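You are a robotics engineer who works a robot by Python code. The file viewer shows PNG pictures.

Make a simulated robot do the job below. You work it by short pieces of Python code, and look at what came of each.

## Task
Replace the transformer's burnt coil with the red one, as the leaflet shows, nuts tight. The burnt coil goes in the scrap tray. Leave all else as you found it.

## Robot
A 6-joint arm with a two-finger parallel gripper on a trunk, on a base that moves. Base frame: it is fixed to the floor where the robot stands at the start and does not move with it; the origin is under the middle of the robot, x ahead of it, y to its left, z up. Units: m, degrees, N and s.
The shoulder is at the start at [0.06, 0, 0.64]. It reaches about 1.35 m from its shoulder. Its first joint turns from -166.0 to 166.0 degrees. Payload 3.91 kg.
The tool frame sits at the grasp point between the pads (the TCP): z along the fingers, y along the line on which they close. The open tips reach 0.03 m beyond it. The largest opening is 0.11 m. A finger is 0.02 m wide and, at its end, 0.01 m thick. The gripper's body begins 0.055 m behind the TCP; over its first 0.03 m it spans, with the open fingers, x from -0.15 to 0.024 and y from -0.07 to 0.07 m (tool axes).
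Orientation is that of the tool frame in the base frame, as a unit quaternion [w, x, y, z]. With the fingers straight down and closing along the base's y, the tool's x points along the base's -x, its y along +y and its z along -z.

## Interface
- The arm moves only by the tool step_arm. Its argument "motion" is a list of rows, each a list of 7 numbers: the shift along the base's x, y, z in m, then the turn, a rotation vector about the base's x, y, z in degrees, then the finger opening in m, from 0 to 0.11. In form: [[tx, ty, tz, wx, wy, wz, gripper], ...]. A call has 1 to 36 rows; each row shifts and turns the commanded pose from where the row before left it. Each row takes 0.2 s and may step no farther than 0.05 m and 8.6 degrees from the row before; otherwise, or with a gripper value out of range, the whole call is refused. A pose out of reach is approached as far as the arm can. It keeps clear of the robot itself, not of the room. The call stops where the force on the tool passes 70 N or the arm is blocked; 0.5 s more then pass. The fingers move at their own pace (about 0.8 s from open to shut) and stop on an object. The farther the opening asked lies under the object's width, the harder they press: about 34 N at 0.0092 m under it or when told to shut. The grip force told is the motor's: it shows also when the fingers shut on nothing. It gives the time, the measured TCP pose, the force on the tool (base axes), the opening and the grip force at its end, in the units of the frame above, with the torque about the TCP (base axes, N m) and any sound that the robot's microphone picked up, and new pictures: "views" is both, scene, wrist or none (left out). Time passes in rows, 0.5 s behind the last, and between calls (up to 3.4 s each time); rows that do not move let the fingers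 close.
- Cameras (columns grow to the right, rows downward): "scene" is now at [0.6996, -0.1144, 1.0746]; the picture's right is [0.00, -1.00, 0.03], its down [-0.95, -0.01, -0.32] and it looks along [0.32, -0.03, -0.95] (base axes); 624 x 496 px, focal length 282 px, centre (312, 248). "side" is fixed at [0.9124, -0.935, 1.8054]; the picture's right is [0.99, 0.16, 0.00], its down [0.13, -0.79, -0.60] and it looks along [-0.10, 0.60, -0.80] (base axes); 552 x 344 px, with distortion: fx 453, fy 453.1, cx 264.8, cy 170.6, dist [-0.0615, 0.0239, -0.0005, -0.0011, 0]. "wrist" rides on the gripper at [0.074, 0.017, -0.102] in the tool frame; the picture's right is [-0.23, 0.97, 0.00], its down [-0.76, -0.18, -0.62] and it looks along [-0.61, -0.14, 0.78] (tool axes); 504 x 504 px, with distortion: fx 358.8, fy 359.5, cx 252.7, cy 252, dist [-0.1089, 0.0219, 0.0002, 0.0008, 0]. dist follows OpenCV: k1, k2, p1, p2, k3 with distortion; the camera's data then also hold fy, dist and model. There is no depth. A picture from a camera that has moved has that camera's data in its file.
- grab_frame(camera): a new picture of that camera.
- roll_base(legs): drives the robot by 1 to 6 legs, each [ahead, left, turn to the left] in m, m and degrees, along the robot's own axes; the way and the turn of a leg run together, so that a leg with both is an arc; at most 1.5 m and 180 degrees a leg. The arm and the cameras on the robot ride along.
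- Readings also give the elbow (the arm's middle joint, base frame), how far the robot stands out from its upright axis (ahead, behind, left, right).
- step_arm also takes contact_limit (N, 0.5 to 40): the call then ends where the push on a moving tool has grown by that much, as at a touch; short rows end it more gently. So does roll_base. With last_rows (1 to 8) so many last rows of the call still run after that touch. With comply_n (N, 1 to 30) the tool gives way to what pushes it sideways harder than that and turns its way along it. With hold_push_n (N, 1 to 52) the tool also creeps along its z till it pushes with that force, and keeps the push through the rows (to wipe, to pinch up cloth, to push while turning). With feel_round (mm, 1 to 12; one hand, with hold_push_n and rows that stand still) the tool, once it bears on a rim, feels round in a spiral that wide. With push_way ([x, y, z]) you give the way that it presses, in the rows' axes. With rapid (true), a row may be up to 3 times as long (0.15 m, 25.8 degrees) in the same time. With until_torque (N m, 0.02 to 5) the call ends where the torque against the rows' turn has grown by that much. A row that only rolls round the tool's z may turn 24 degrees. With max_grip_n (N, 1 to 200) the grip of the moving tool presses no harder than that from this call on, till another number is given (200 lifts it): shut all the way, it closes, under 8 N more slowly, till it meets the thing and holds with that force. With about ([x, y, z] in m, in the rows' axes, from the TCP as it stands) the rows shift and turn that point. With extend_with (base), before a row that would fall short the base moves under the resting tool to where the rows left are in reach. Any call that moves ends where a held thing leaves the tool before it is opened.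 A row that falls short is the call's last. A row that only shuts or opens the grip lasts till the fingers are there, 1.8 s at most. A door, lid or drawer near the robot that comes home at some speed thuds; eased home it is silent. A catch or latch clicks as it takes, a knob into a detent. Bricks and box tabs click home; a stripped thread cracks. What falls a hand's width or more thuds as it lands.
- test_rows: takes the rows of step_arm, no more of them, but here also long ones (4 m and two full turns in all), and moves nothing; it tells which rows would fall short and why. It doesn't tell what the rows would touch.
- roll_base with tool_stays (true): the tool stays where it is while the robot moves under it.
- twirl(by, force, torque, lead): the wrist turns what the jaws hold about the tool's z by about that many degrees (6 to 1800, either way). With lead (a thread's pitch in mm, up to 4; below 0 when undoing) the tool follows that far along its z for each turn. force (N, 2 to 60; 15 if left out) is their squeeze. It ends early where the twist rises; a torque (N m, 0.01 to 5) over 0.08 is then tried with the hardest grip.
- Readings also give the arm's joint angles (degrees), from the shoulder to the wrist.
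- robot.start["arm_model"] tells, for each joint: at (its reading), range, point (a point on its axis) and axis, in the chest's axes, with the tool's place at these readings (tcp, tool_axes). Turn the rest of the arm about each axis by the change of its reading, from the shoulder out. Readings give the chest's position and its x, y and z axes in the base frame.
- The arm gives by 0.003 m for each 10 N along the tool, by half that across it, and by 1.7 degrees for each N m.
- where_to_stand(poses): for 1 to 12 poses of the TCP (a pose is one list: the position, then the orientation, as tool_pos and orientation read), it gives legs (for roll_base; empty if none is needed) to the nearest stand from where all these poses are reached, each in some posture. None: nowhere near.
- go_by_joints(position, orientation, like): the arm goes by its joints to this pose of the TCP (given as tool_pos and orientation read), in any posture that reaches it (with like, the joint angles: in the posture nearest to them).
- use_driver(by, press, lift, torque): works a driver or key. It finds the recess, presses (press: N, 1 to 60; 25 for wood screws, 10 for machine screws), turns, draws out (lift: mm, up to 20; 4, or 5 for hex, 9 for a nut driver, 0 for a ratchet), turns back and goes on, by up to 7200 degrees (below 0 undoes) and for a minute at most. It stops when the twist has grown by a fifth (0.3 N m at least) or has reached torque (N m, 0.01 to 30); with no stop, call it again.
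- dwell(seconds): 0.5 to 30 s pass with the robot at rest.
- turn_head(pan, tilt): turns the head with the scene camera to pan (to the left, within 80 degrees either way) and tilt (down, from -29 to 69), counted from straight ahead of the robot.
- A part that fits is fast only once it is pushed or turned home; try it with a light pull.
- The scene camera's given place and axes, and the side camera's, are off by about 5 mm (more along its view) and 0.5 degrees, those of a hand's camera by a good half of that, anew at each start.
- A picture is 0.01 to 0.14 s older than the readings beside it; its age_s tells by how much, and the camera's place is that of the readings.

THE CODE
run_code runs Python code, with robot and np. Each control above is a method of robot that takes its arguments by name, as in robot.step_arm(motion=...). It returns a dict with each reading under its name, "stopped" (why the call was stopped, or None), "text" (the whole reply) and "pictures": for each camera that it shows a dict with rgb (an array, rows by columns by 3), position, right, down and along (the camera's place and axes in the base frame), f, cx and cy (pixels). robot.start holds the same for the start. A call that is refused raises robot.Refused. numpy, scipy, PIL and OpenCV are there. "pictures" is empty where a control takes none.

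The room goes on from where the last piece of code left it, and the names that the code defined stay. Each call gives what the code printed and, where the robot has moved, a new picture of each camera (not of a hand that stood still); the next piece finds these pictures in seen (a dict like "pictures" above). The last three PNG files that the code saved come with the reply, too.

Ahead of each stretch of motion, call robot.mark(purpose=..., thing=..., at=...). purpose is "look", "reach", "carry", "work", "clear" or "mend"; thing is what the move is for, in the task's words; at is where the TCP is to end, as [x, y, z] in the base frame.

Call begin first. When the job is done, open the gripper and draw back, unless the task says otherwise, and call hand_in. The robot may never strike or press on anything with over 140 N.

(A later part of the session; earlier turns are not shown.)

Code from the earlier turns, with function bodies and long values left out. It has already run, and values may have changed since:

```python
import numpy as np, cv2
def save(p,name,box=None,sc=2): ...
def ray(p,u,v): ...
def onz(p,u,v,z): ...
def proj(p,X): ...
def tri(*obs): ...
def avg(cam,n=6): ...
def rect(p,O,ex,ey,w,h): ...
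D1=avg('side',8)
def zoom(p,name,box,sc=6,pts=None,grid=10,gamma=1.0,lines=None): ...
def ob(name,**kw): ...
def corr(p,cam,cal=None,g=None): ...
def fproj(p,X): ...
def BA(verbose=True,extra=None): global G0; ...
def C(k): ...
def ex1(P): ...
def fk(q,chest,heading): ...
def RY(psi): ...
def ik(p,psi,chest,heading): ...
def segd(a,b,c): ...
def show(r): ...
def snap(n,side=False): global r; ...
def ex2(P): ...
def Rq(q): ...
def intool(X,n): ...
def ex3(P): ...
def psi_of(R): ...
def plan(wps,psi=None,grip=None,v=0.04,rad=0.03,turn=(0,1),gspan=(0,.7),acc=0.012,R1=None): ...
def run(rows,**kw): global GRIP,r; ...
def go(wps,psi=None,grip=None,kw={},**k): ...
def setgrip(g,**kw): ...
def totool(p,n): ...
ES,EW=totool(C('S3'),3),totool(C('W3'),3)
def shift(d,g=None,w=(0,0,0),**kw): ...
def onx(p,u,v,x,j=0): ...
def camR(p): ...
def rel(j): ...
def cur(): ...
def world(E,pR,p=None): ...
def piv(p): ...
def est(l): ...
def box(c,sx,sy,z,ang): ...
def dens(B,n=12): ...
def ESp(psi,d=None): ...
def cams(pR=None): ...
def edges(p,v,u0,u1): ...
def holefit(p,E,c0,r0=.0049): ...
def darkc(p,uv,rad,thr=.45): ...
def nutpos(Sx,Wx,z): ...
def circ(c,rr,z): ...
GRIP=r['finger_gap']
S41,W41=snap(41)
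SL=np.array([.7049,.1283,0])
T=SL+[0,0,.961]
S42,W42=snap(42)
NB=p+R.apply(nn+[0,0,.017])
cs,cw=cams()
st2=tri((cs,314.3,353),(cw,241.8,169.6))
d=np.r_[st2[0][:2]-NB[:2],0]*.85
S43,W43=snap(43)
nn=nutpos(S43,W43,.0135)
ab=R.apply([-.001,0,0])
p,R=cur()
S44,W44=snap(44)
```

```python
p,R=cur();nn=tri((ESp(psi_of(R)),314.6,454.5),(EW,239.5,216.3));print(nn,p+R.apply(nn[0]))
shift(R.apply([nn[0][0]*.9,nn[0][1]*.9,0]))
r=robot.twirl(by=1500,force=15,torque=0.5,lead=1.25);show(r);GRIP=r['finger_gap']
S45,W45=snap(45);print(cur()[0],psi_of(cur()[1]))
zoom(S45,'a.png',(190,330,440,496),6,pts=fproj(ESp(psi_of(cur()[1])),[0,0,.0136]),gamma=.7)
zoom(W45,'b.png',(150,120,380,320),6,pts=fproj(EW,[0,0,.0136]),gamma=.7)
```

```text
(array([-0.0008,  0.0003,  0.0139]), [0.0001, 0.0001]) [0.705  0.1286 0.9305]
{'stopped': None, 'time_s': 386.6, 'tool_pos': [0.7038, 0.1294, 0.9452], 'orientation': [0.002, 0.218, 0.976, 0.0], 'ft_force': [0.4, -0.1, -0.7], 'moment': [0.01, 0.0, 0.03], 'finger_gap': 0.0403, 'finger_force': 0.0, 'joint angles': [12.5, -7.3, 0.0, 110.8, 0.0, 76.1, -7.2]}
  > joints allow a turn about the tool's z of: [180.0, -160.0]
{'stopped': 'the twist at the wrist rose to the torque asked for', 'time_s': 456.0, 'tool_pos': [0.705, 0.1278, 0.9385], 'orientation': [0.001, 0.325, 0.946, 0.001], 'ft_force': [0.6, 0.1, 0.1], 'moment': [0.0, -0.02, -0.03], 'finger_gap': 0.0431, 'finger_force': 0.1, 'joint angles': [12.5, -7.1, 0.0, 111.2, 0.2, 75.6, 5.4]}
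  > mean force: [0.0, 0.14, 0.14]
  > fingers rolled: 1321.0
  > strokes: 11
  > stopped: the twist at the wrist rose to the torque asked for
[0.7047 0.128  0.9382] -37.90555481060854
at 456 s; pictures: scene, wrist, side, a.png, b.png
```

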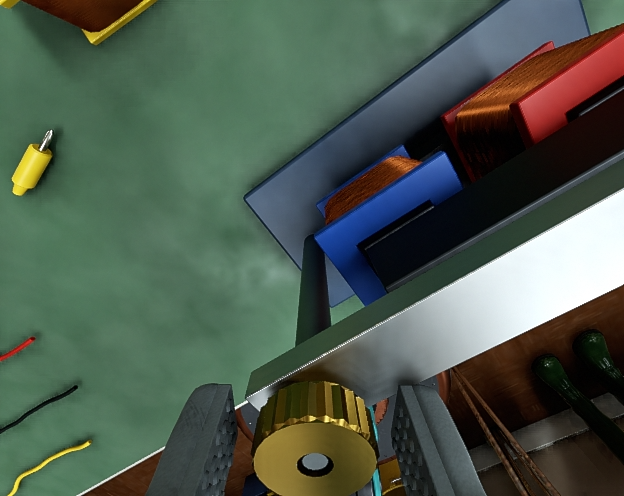

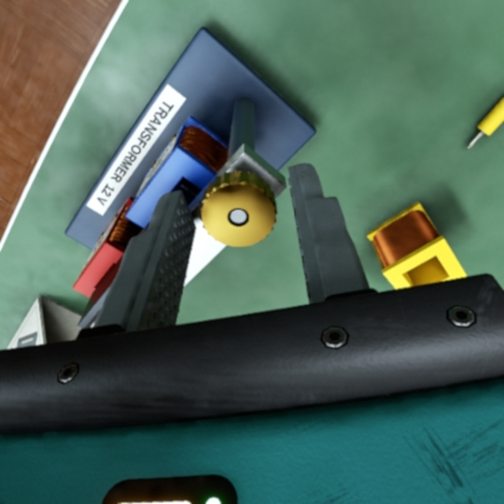

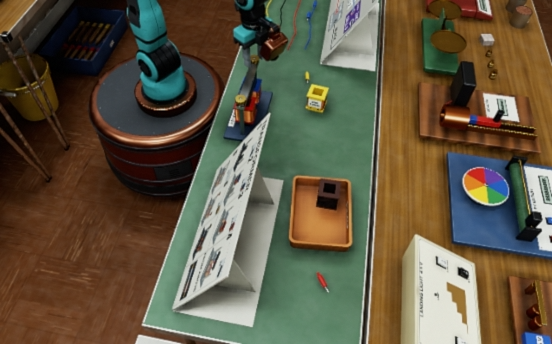

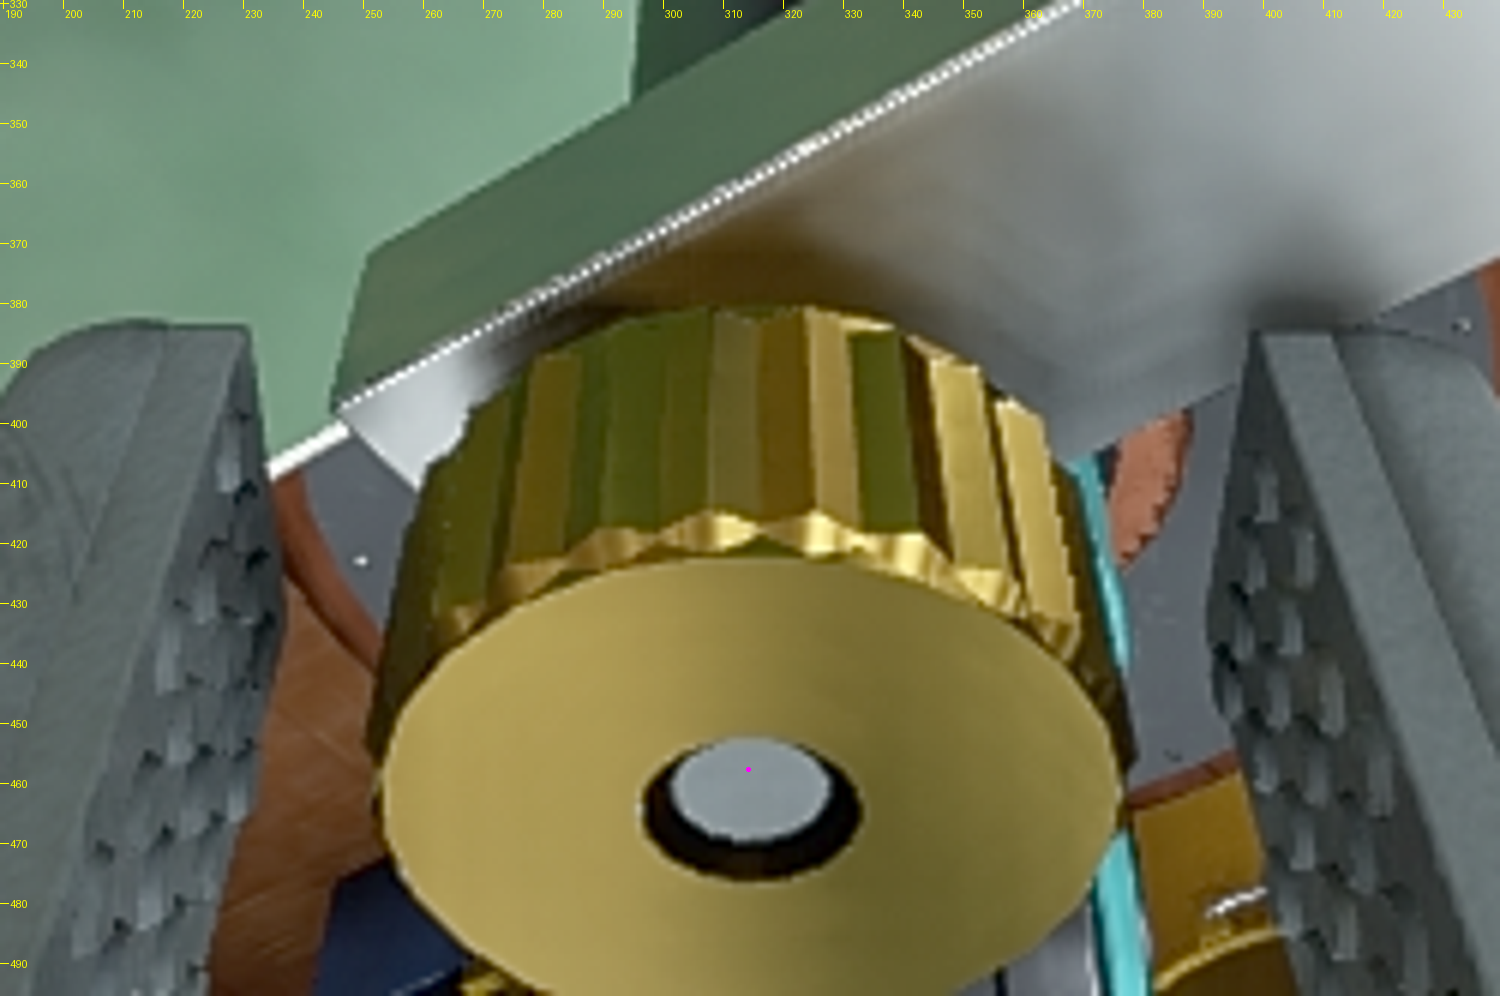

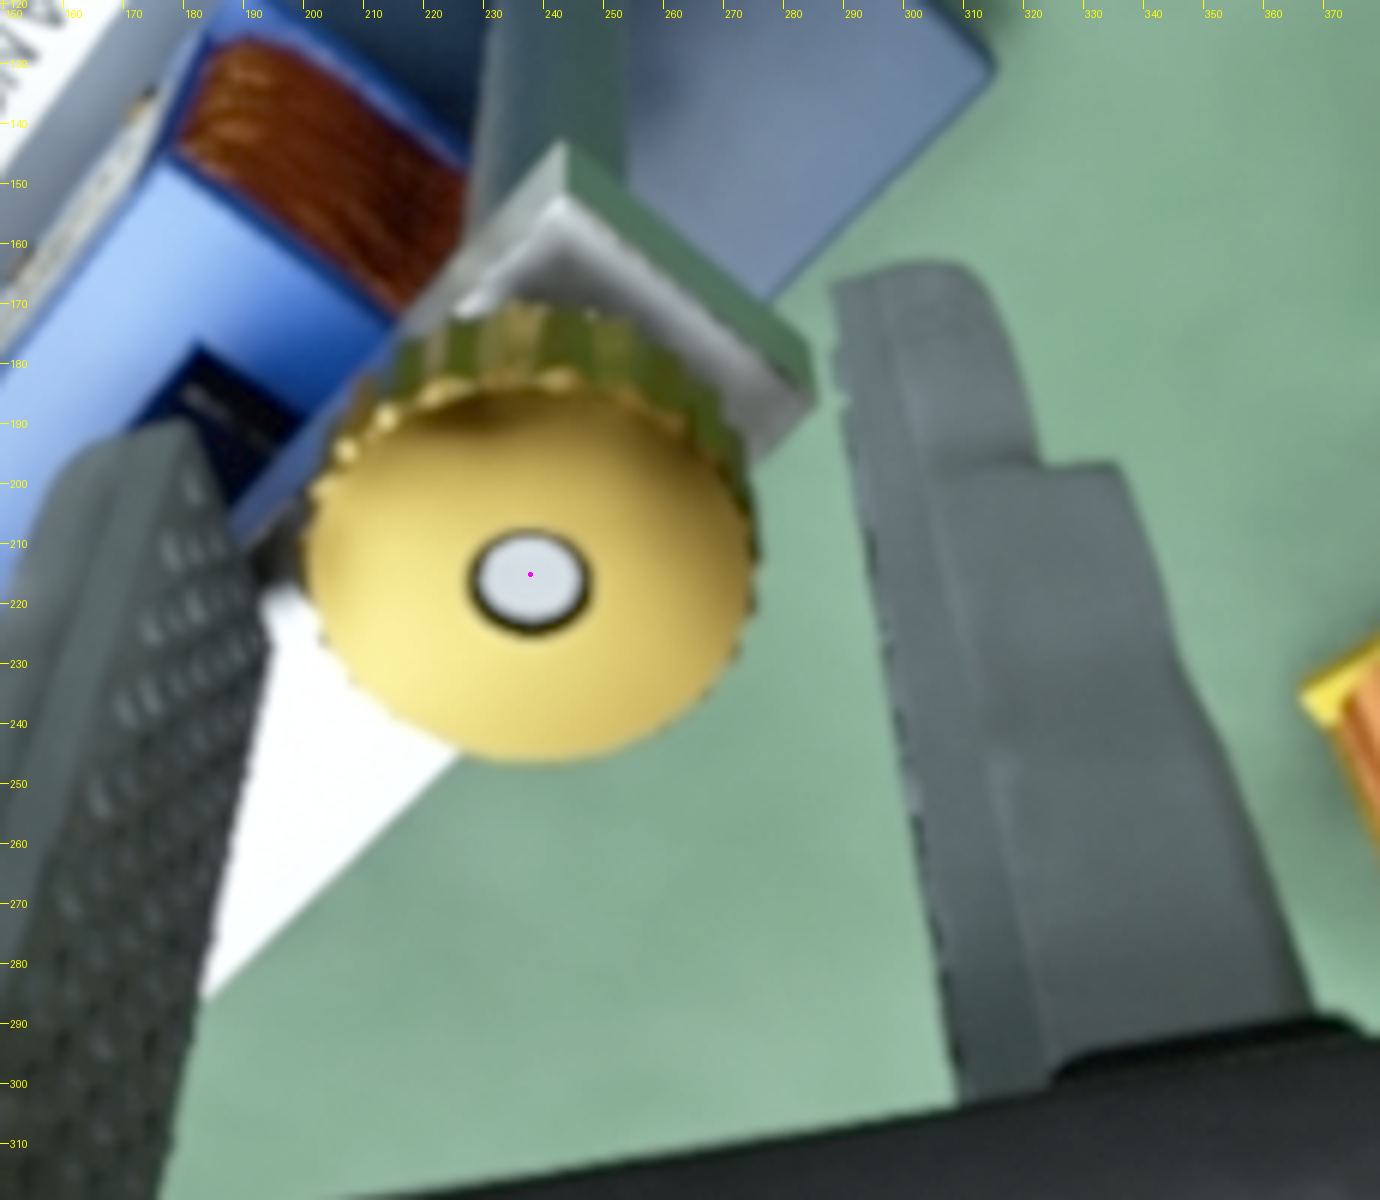

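```python
END=np.array([.575,.13,1.06])
robot.mark(purpose='clear',thing='transformer',at=END.tolist())
p,R=cur()
go([p+[0,0,.075],END],grip=.11,gspan=(.2,.9),rad=.045,acc=.008)
S46,W46=snap(46);D2=avg('side',8)
zoom(W46,'a.png',(60,40,460,340),4,gamma=.8,grid=0)
save(np.hstack([D1['rgb'][:,130:400],D2['rgb'][:,130:400]]),'b.png',sc=3.3)
```

```text
{'stopped': None, 'time_s': 458.8, 'tool_pos': [0.5759, 0.1299, 1.0589], 'orientation': [0.003, 0.323, 0.946, 0.003], 'ft_force': [0.8, 0.2, 0.3], 'moment': [-0.01, -0.01, -0.01], 'finger_gap': 0.11, 'finger_force': 0.0, 'joint angles': [22.1, -17.7, 0.0, 107.6, 0.4, 89.8, -4.3]}
  > joints allow a turn about the tool's z of: [170.0, -160.0]
at 459 s; pictures: scene, wrist, side, a.png, b.png
```

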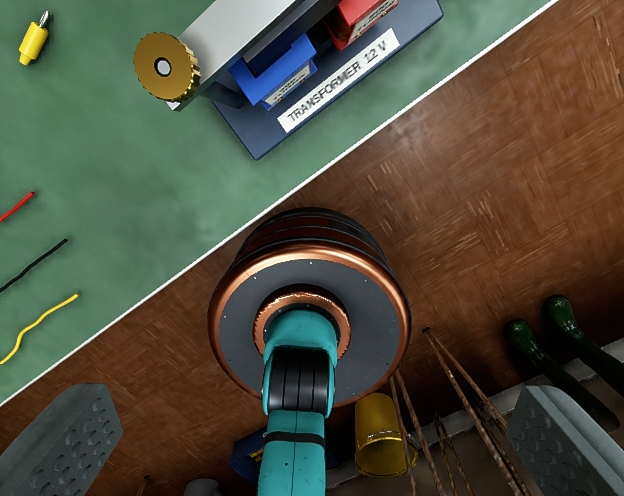

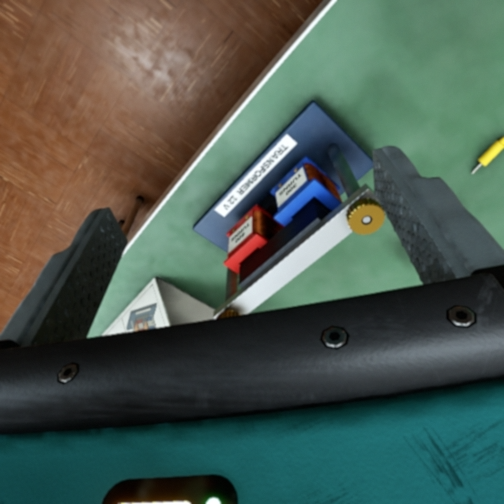

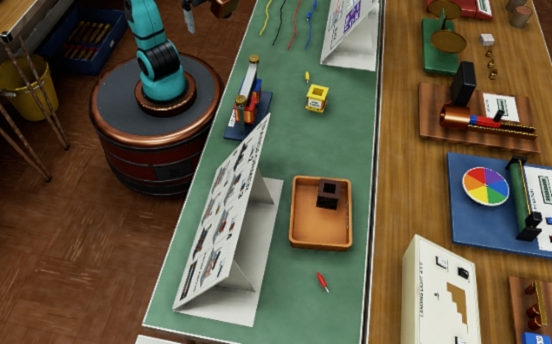

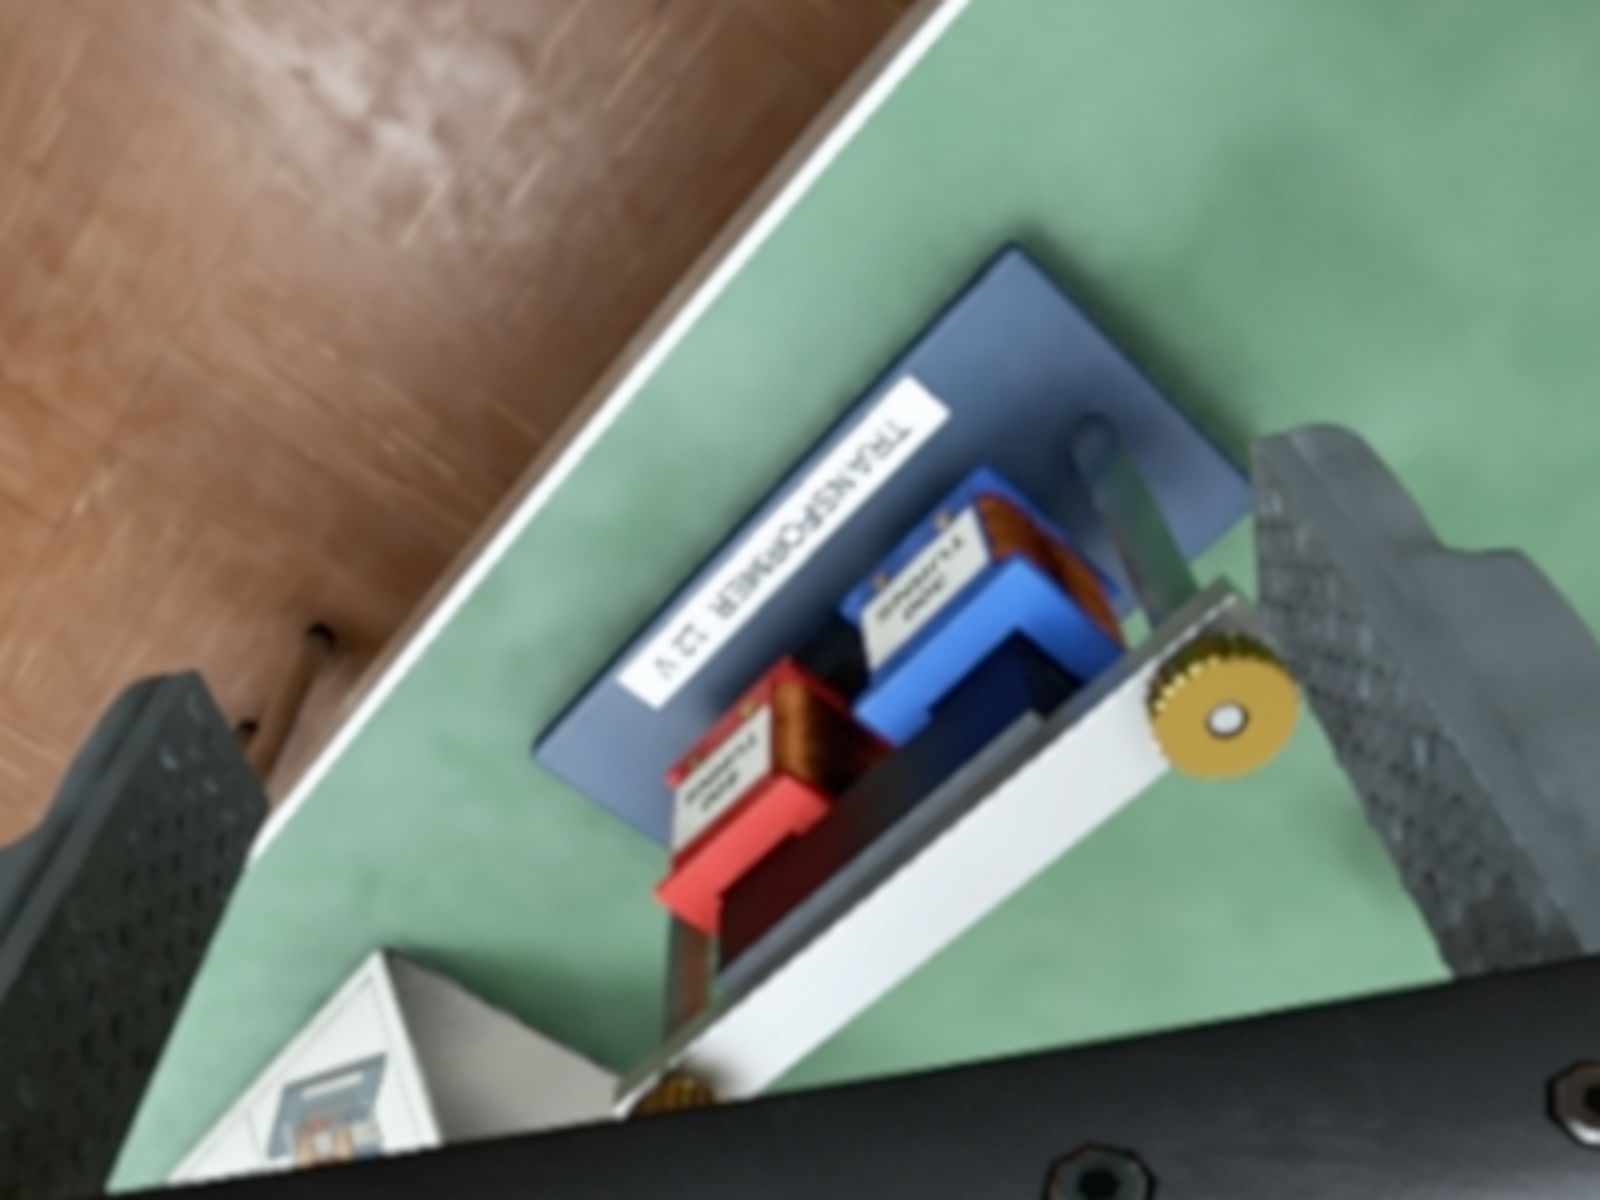

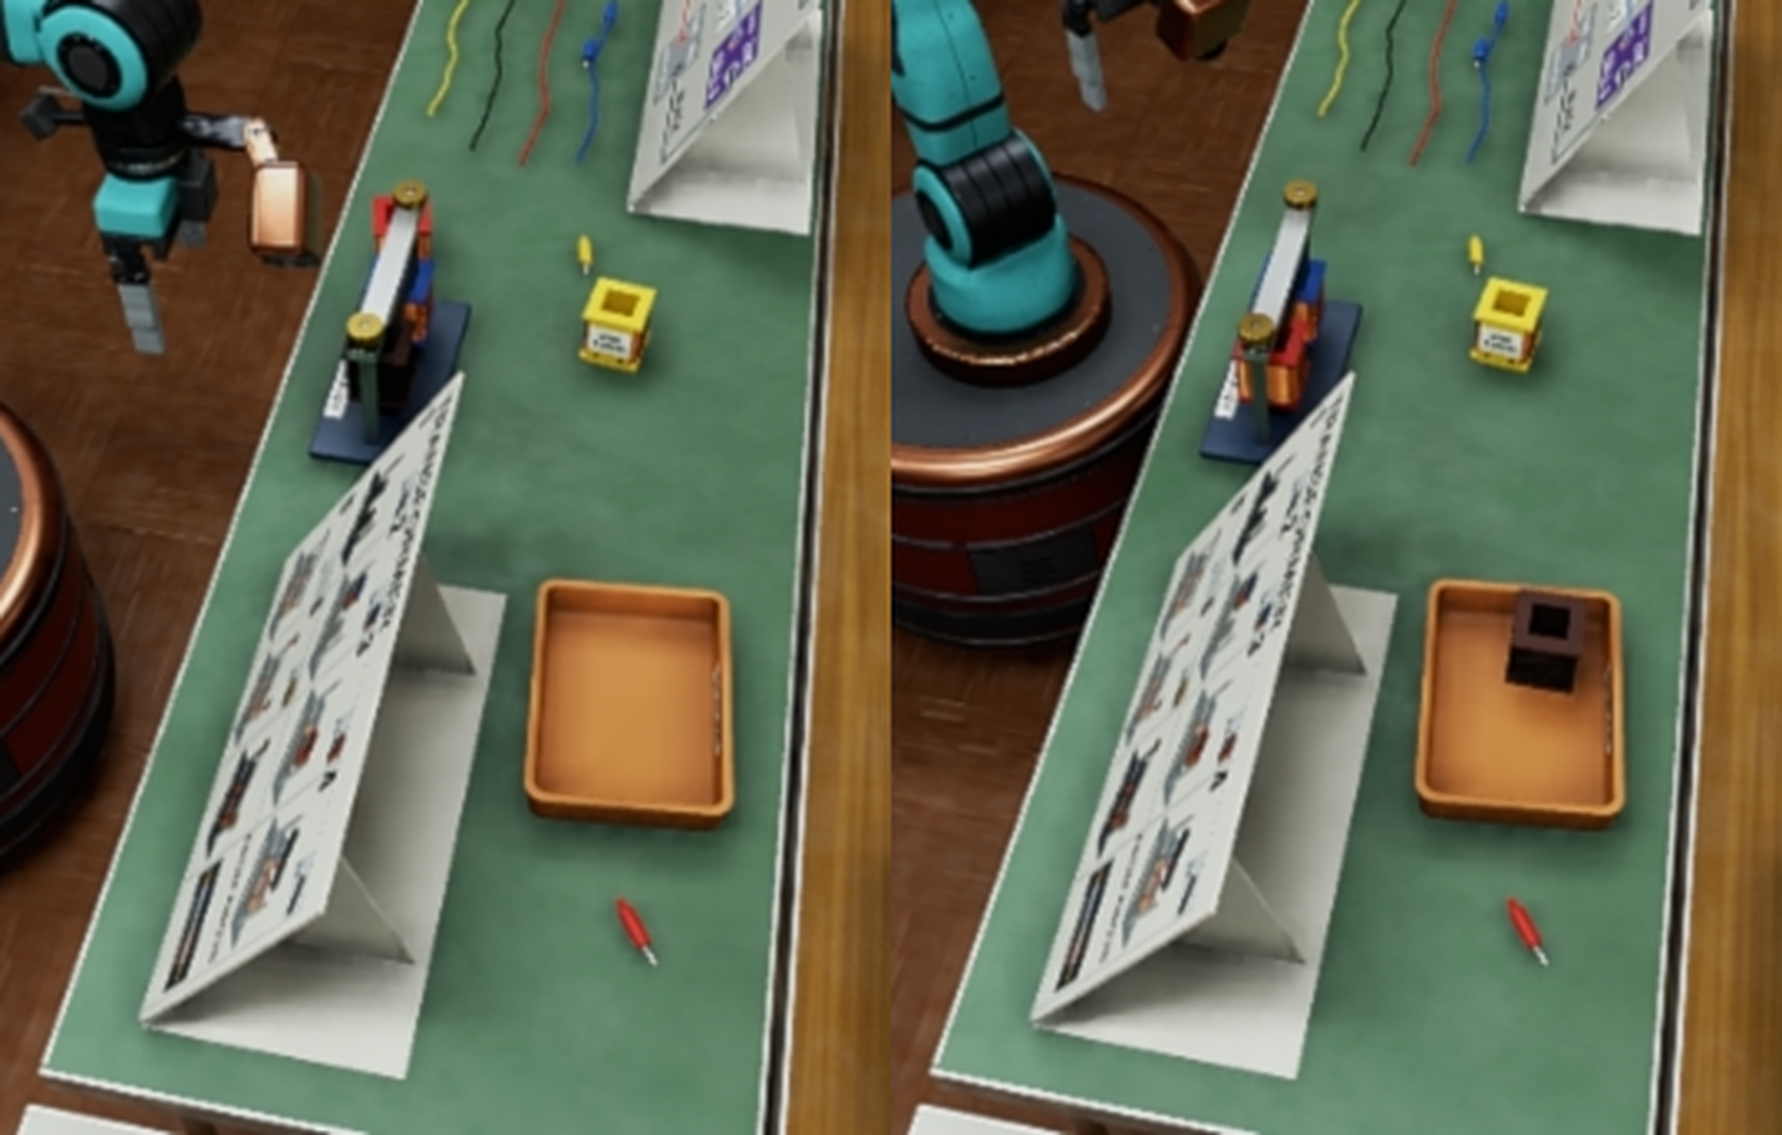

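Request:
hand_in()

```text
Handed in.
```

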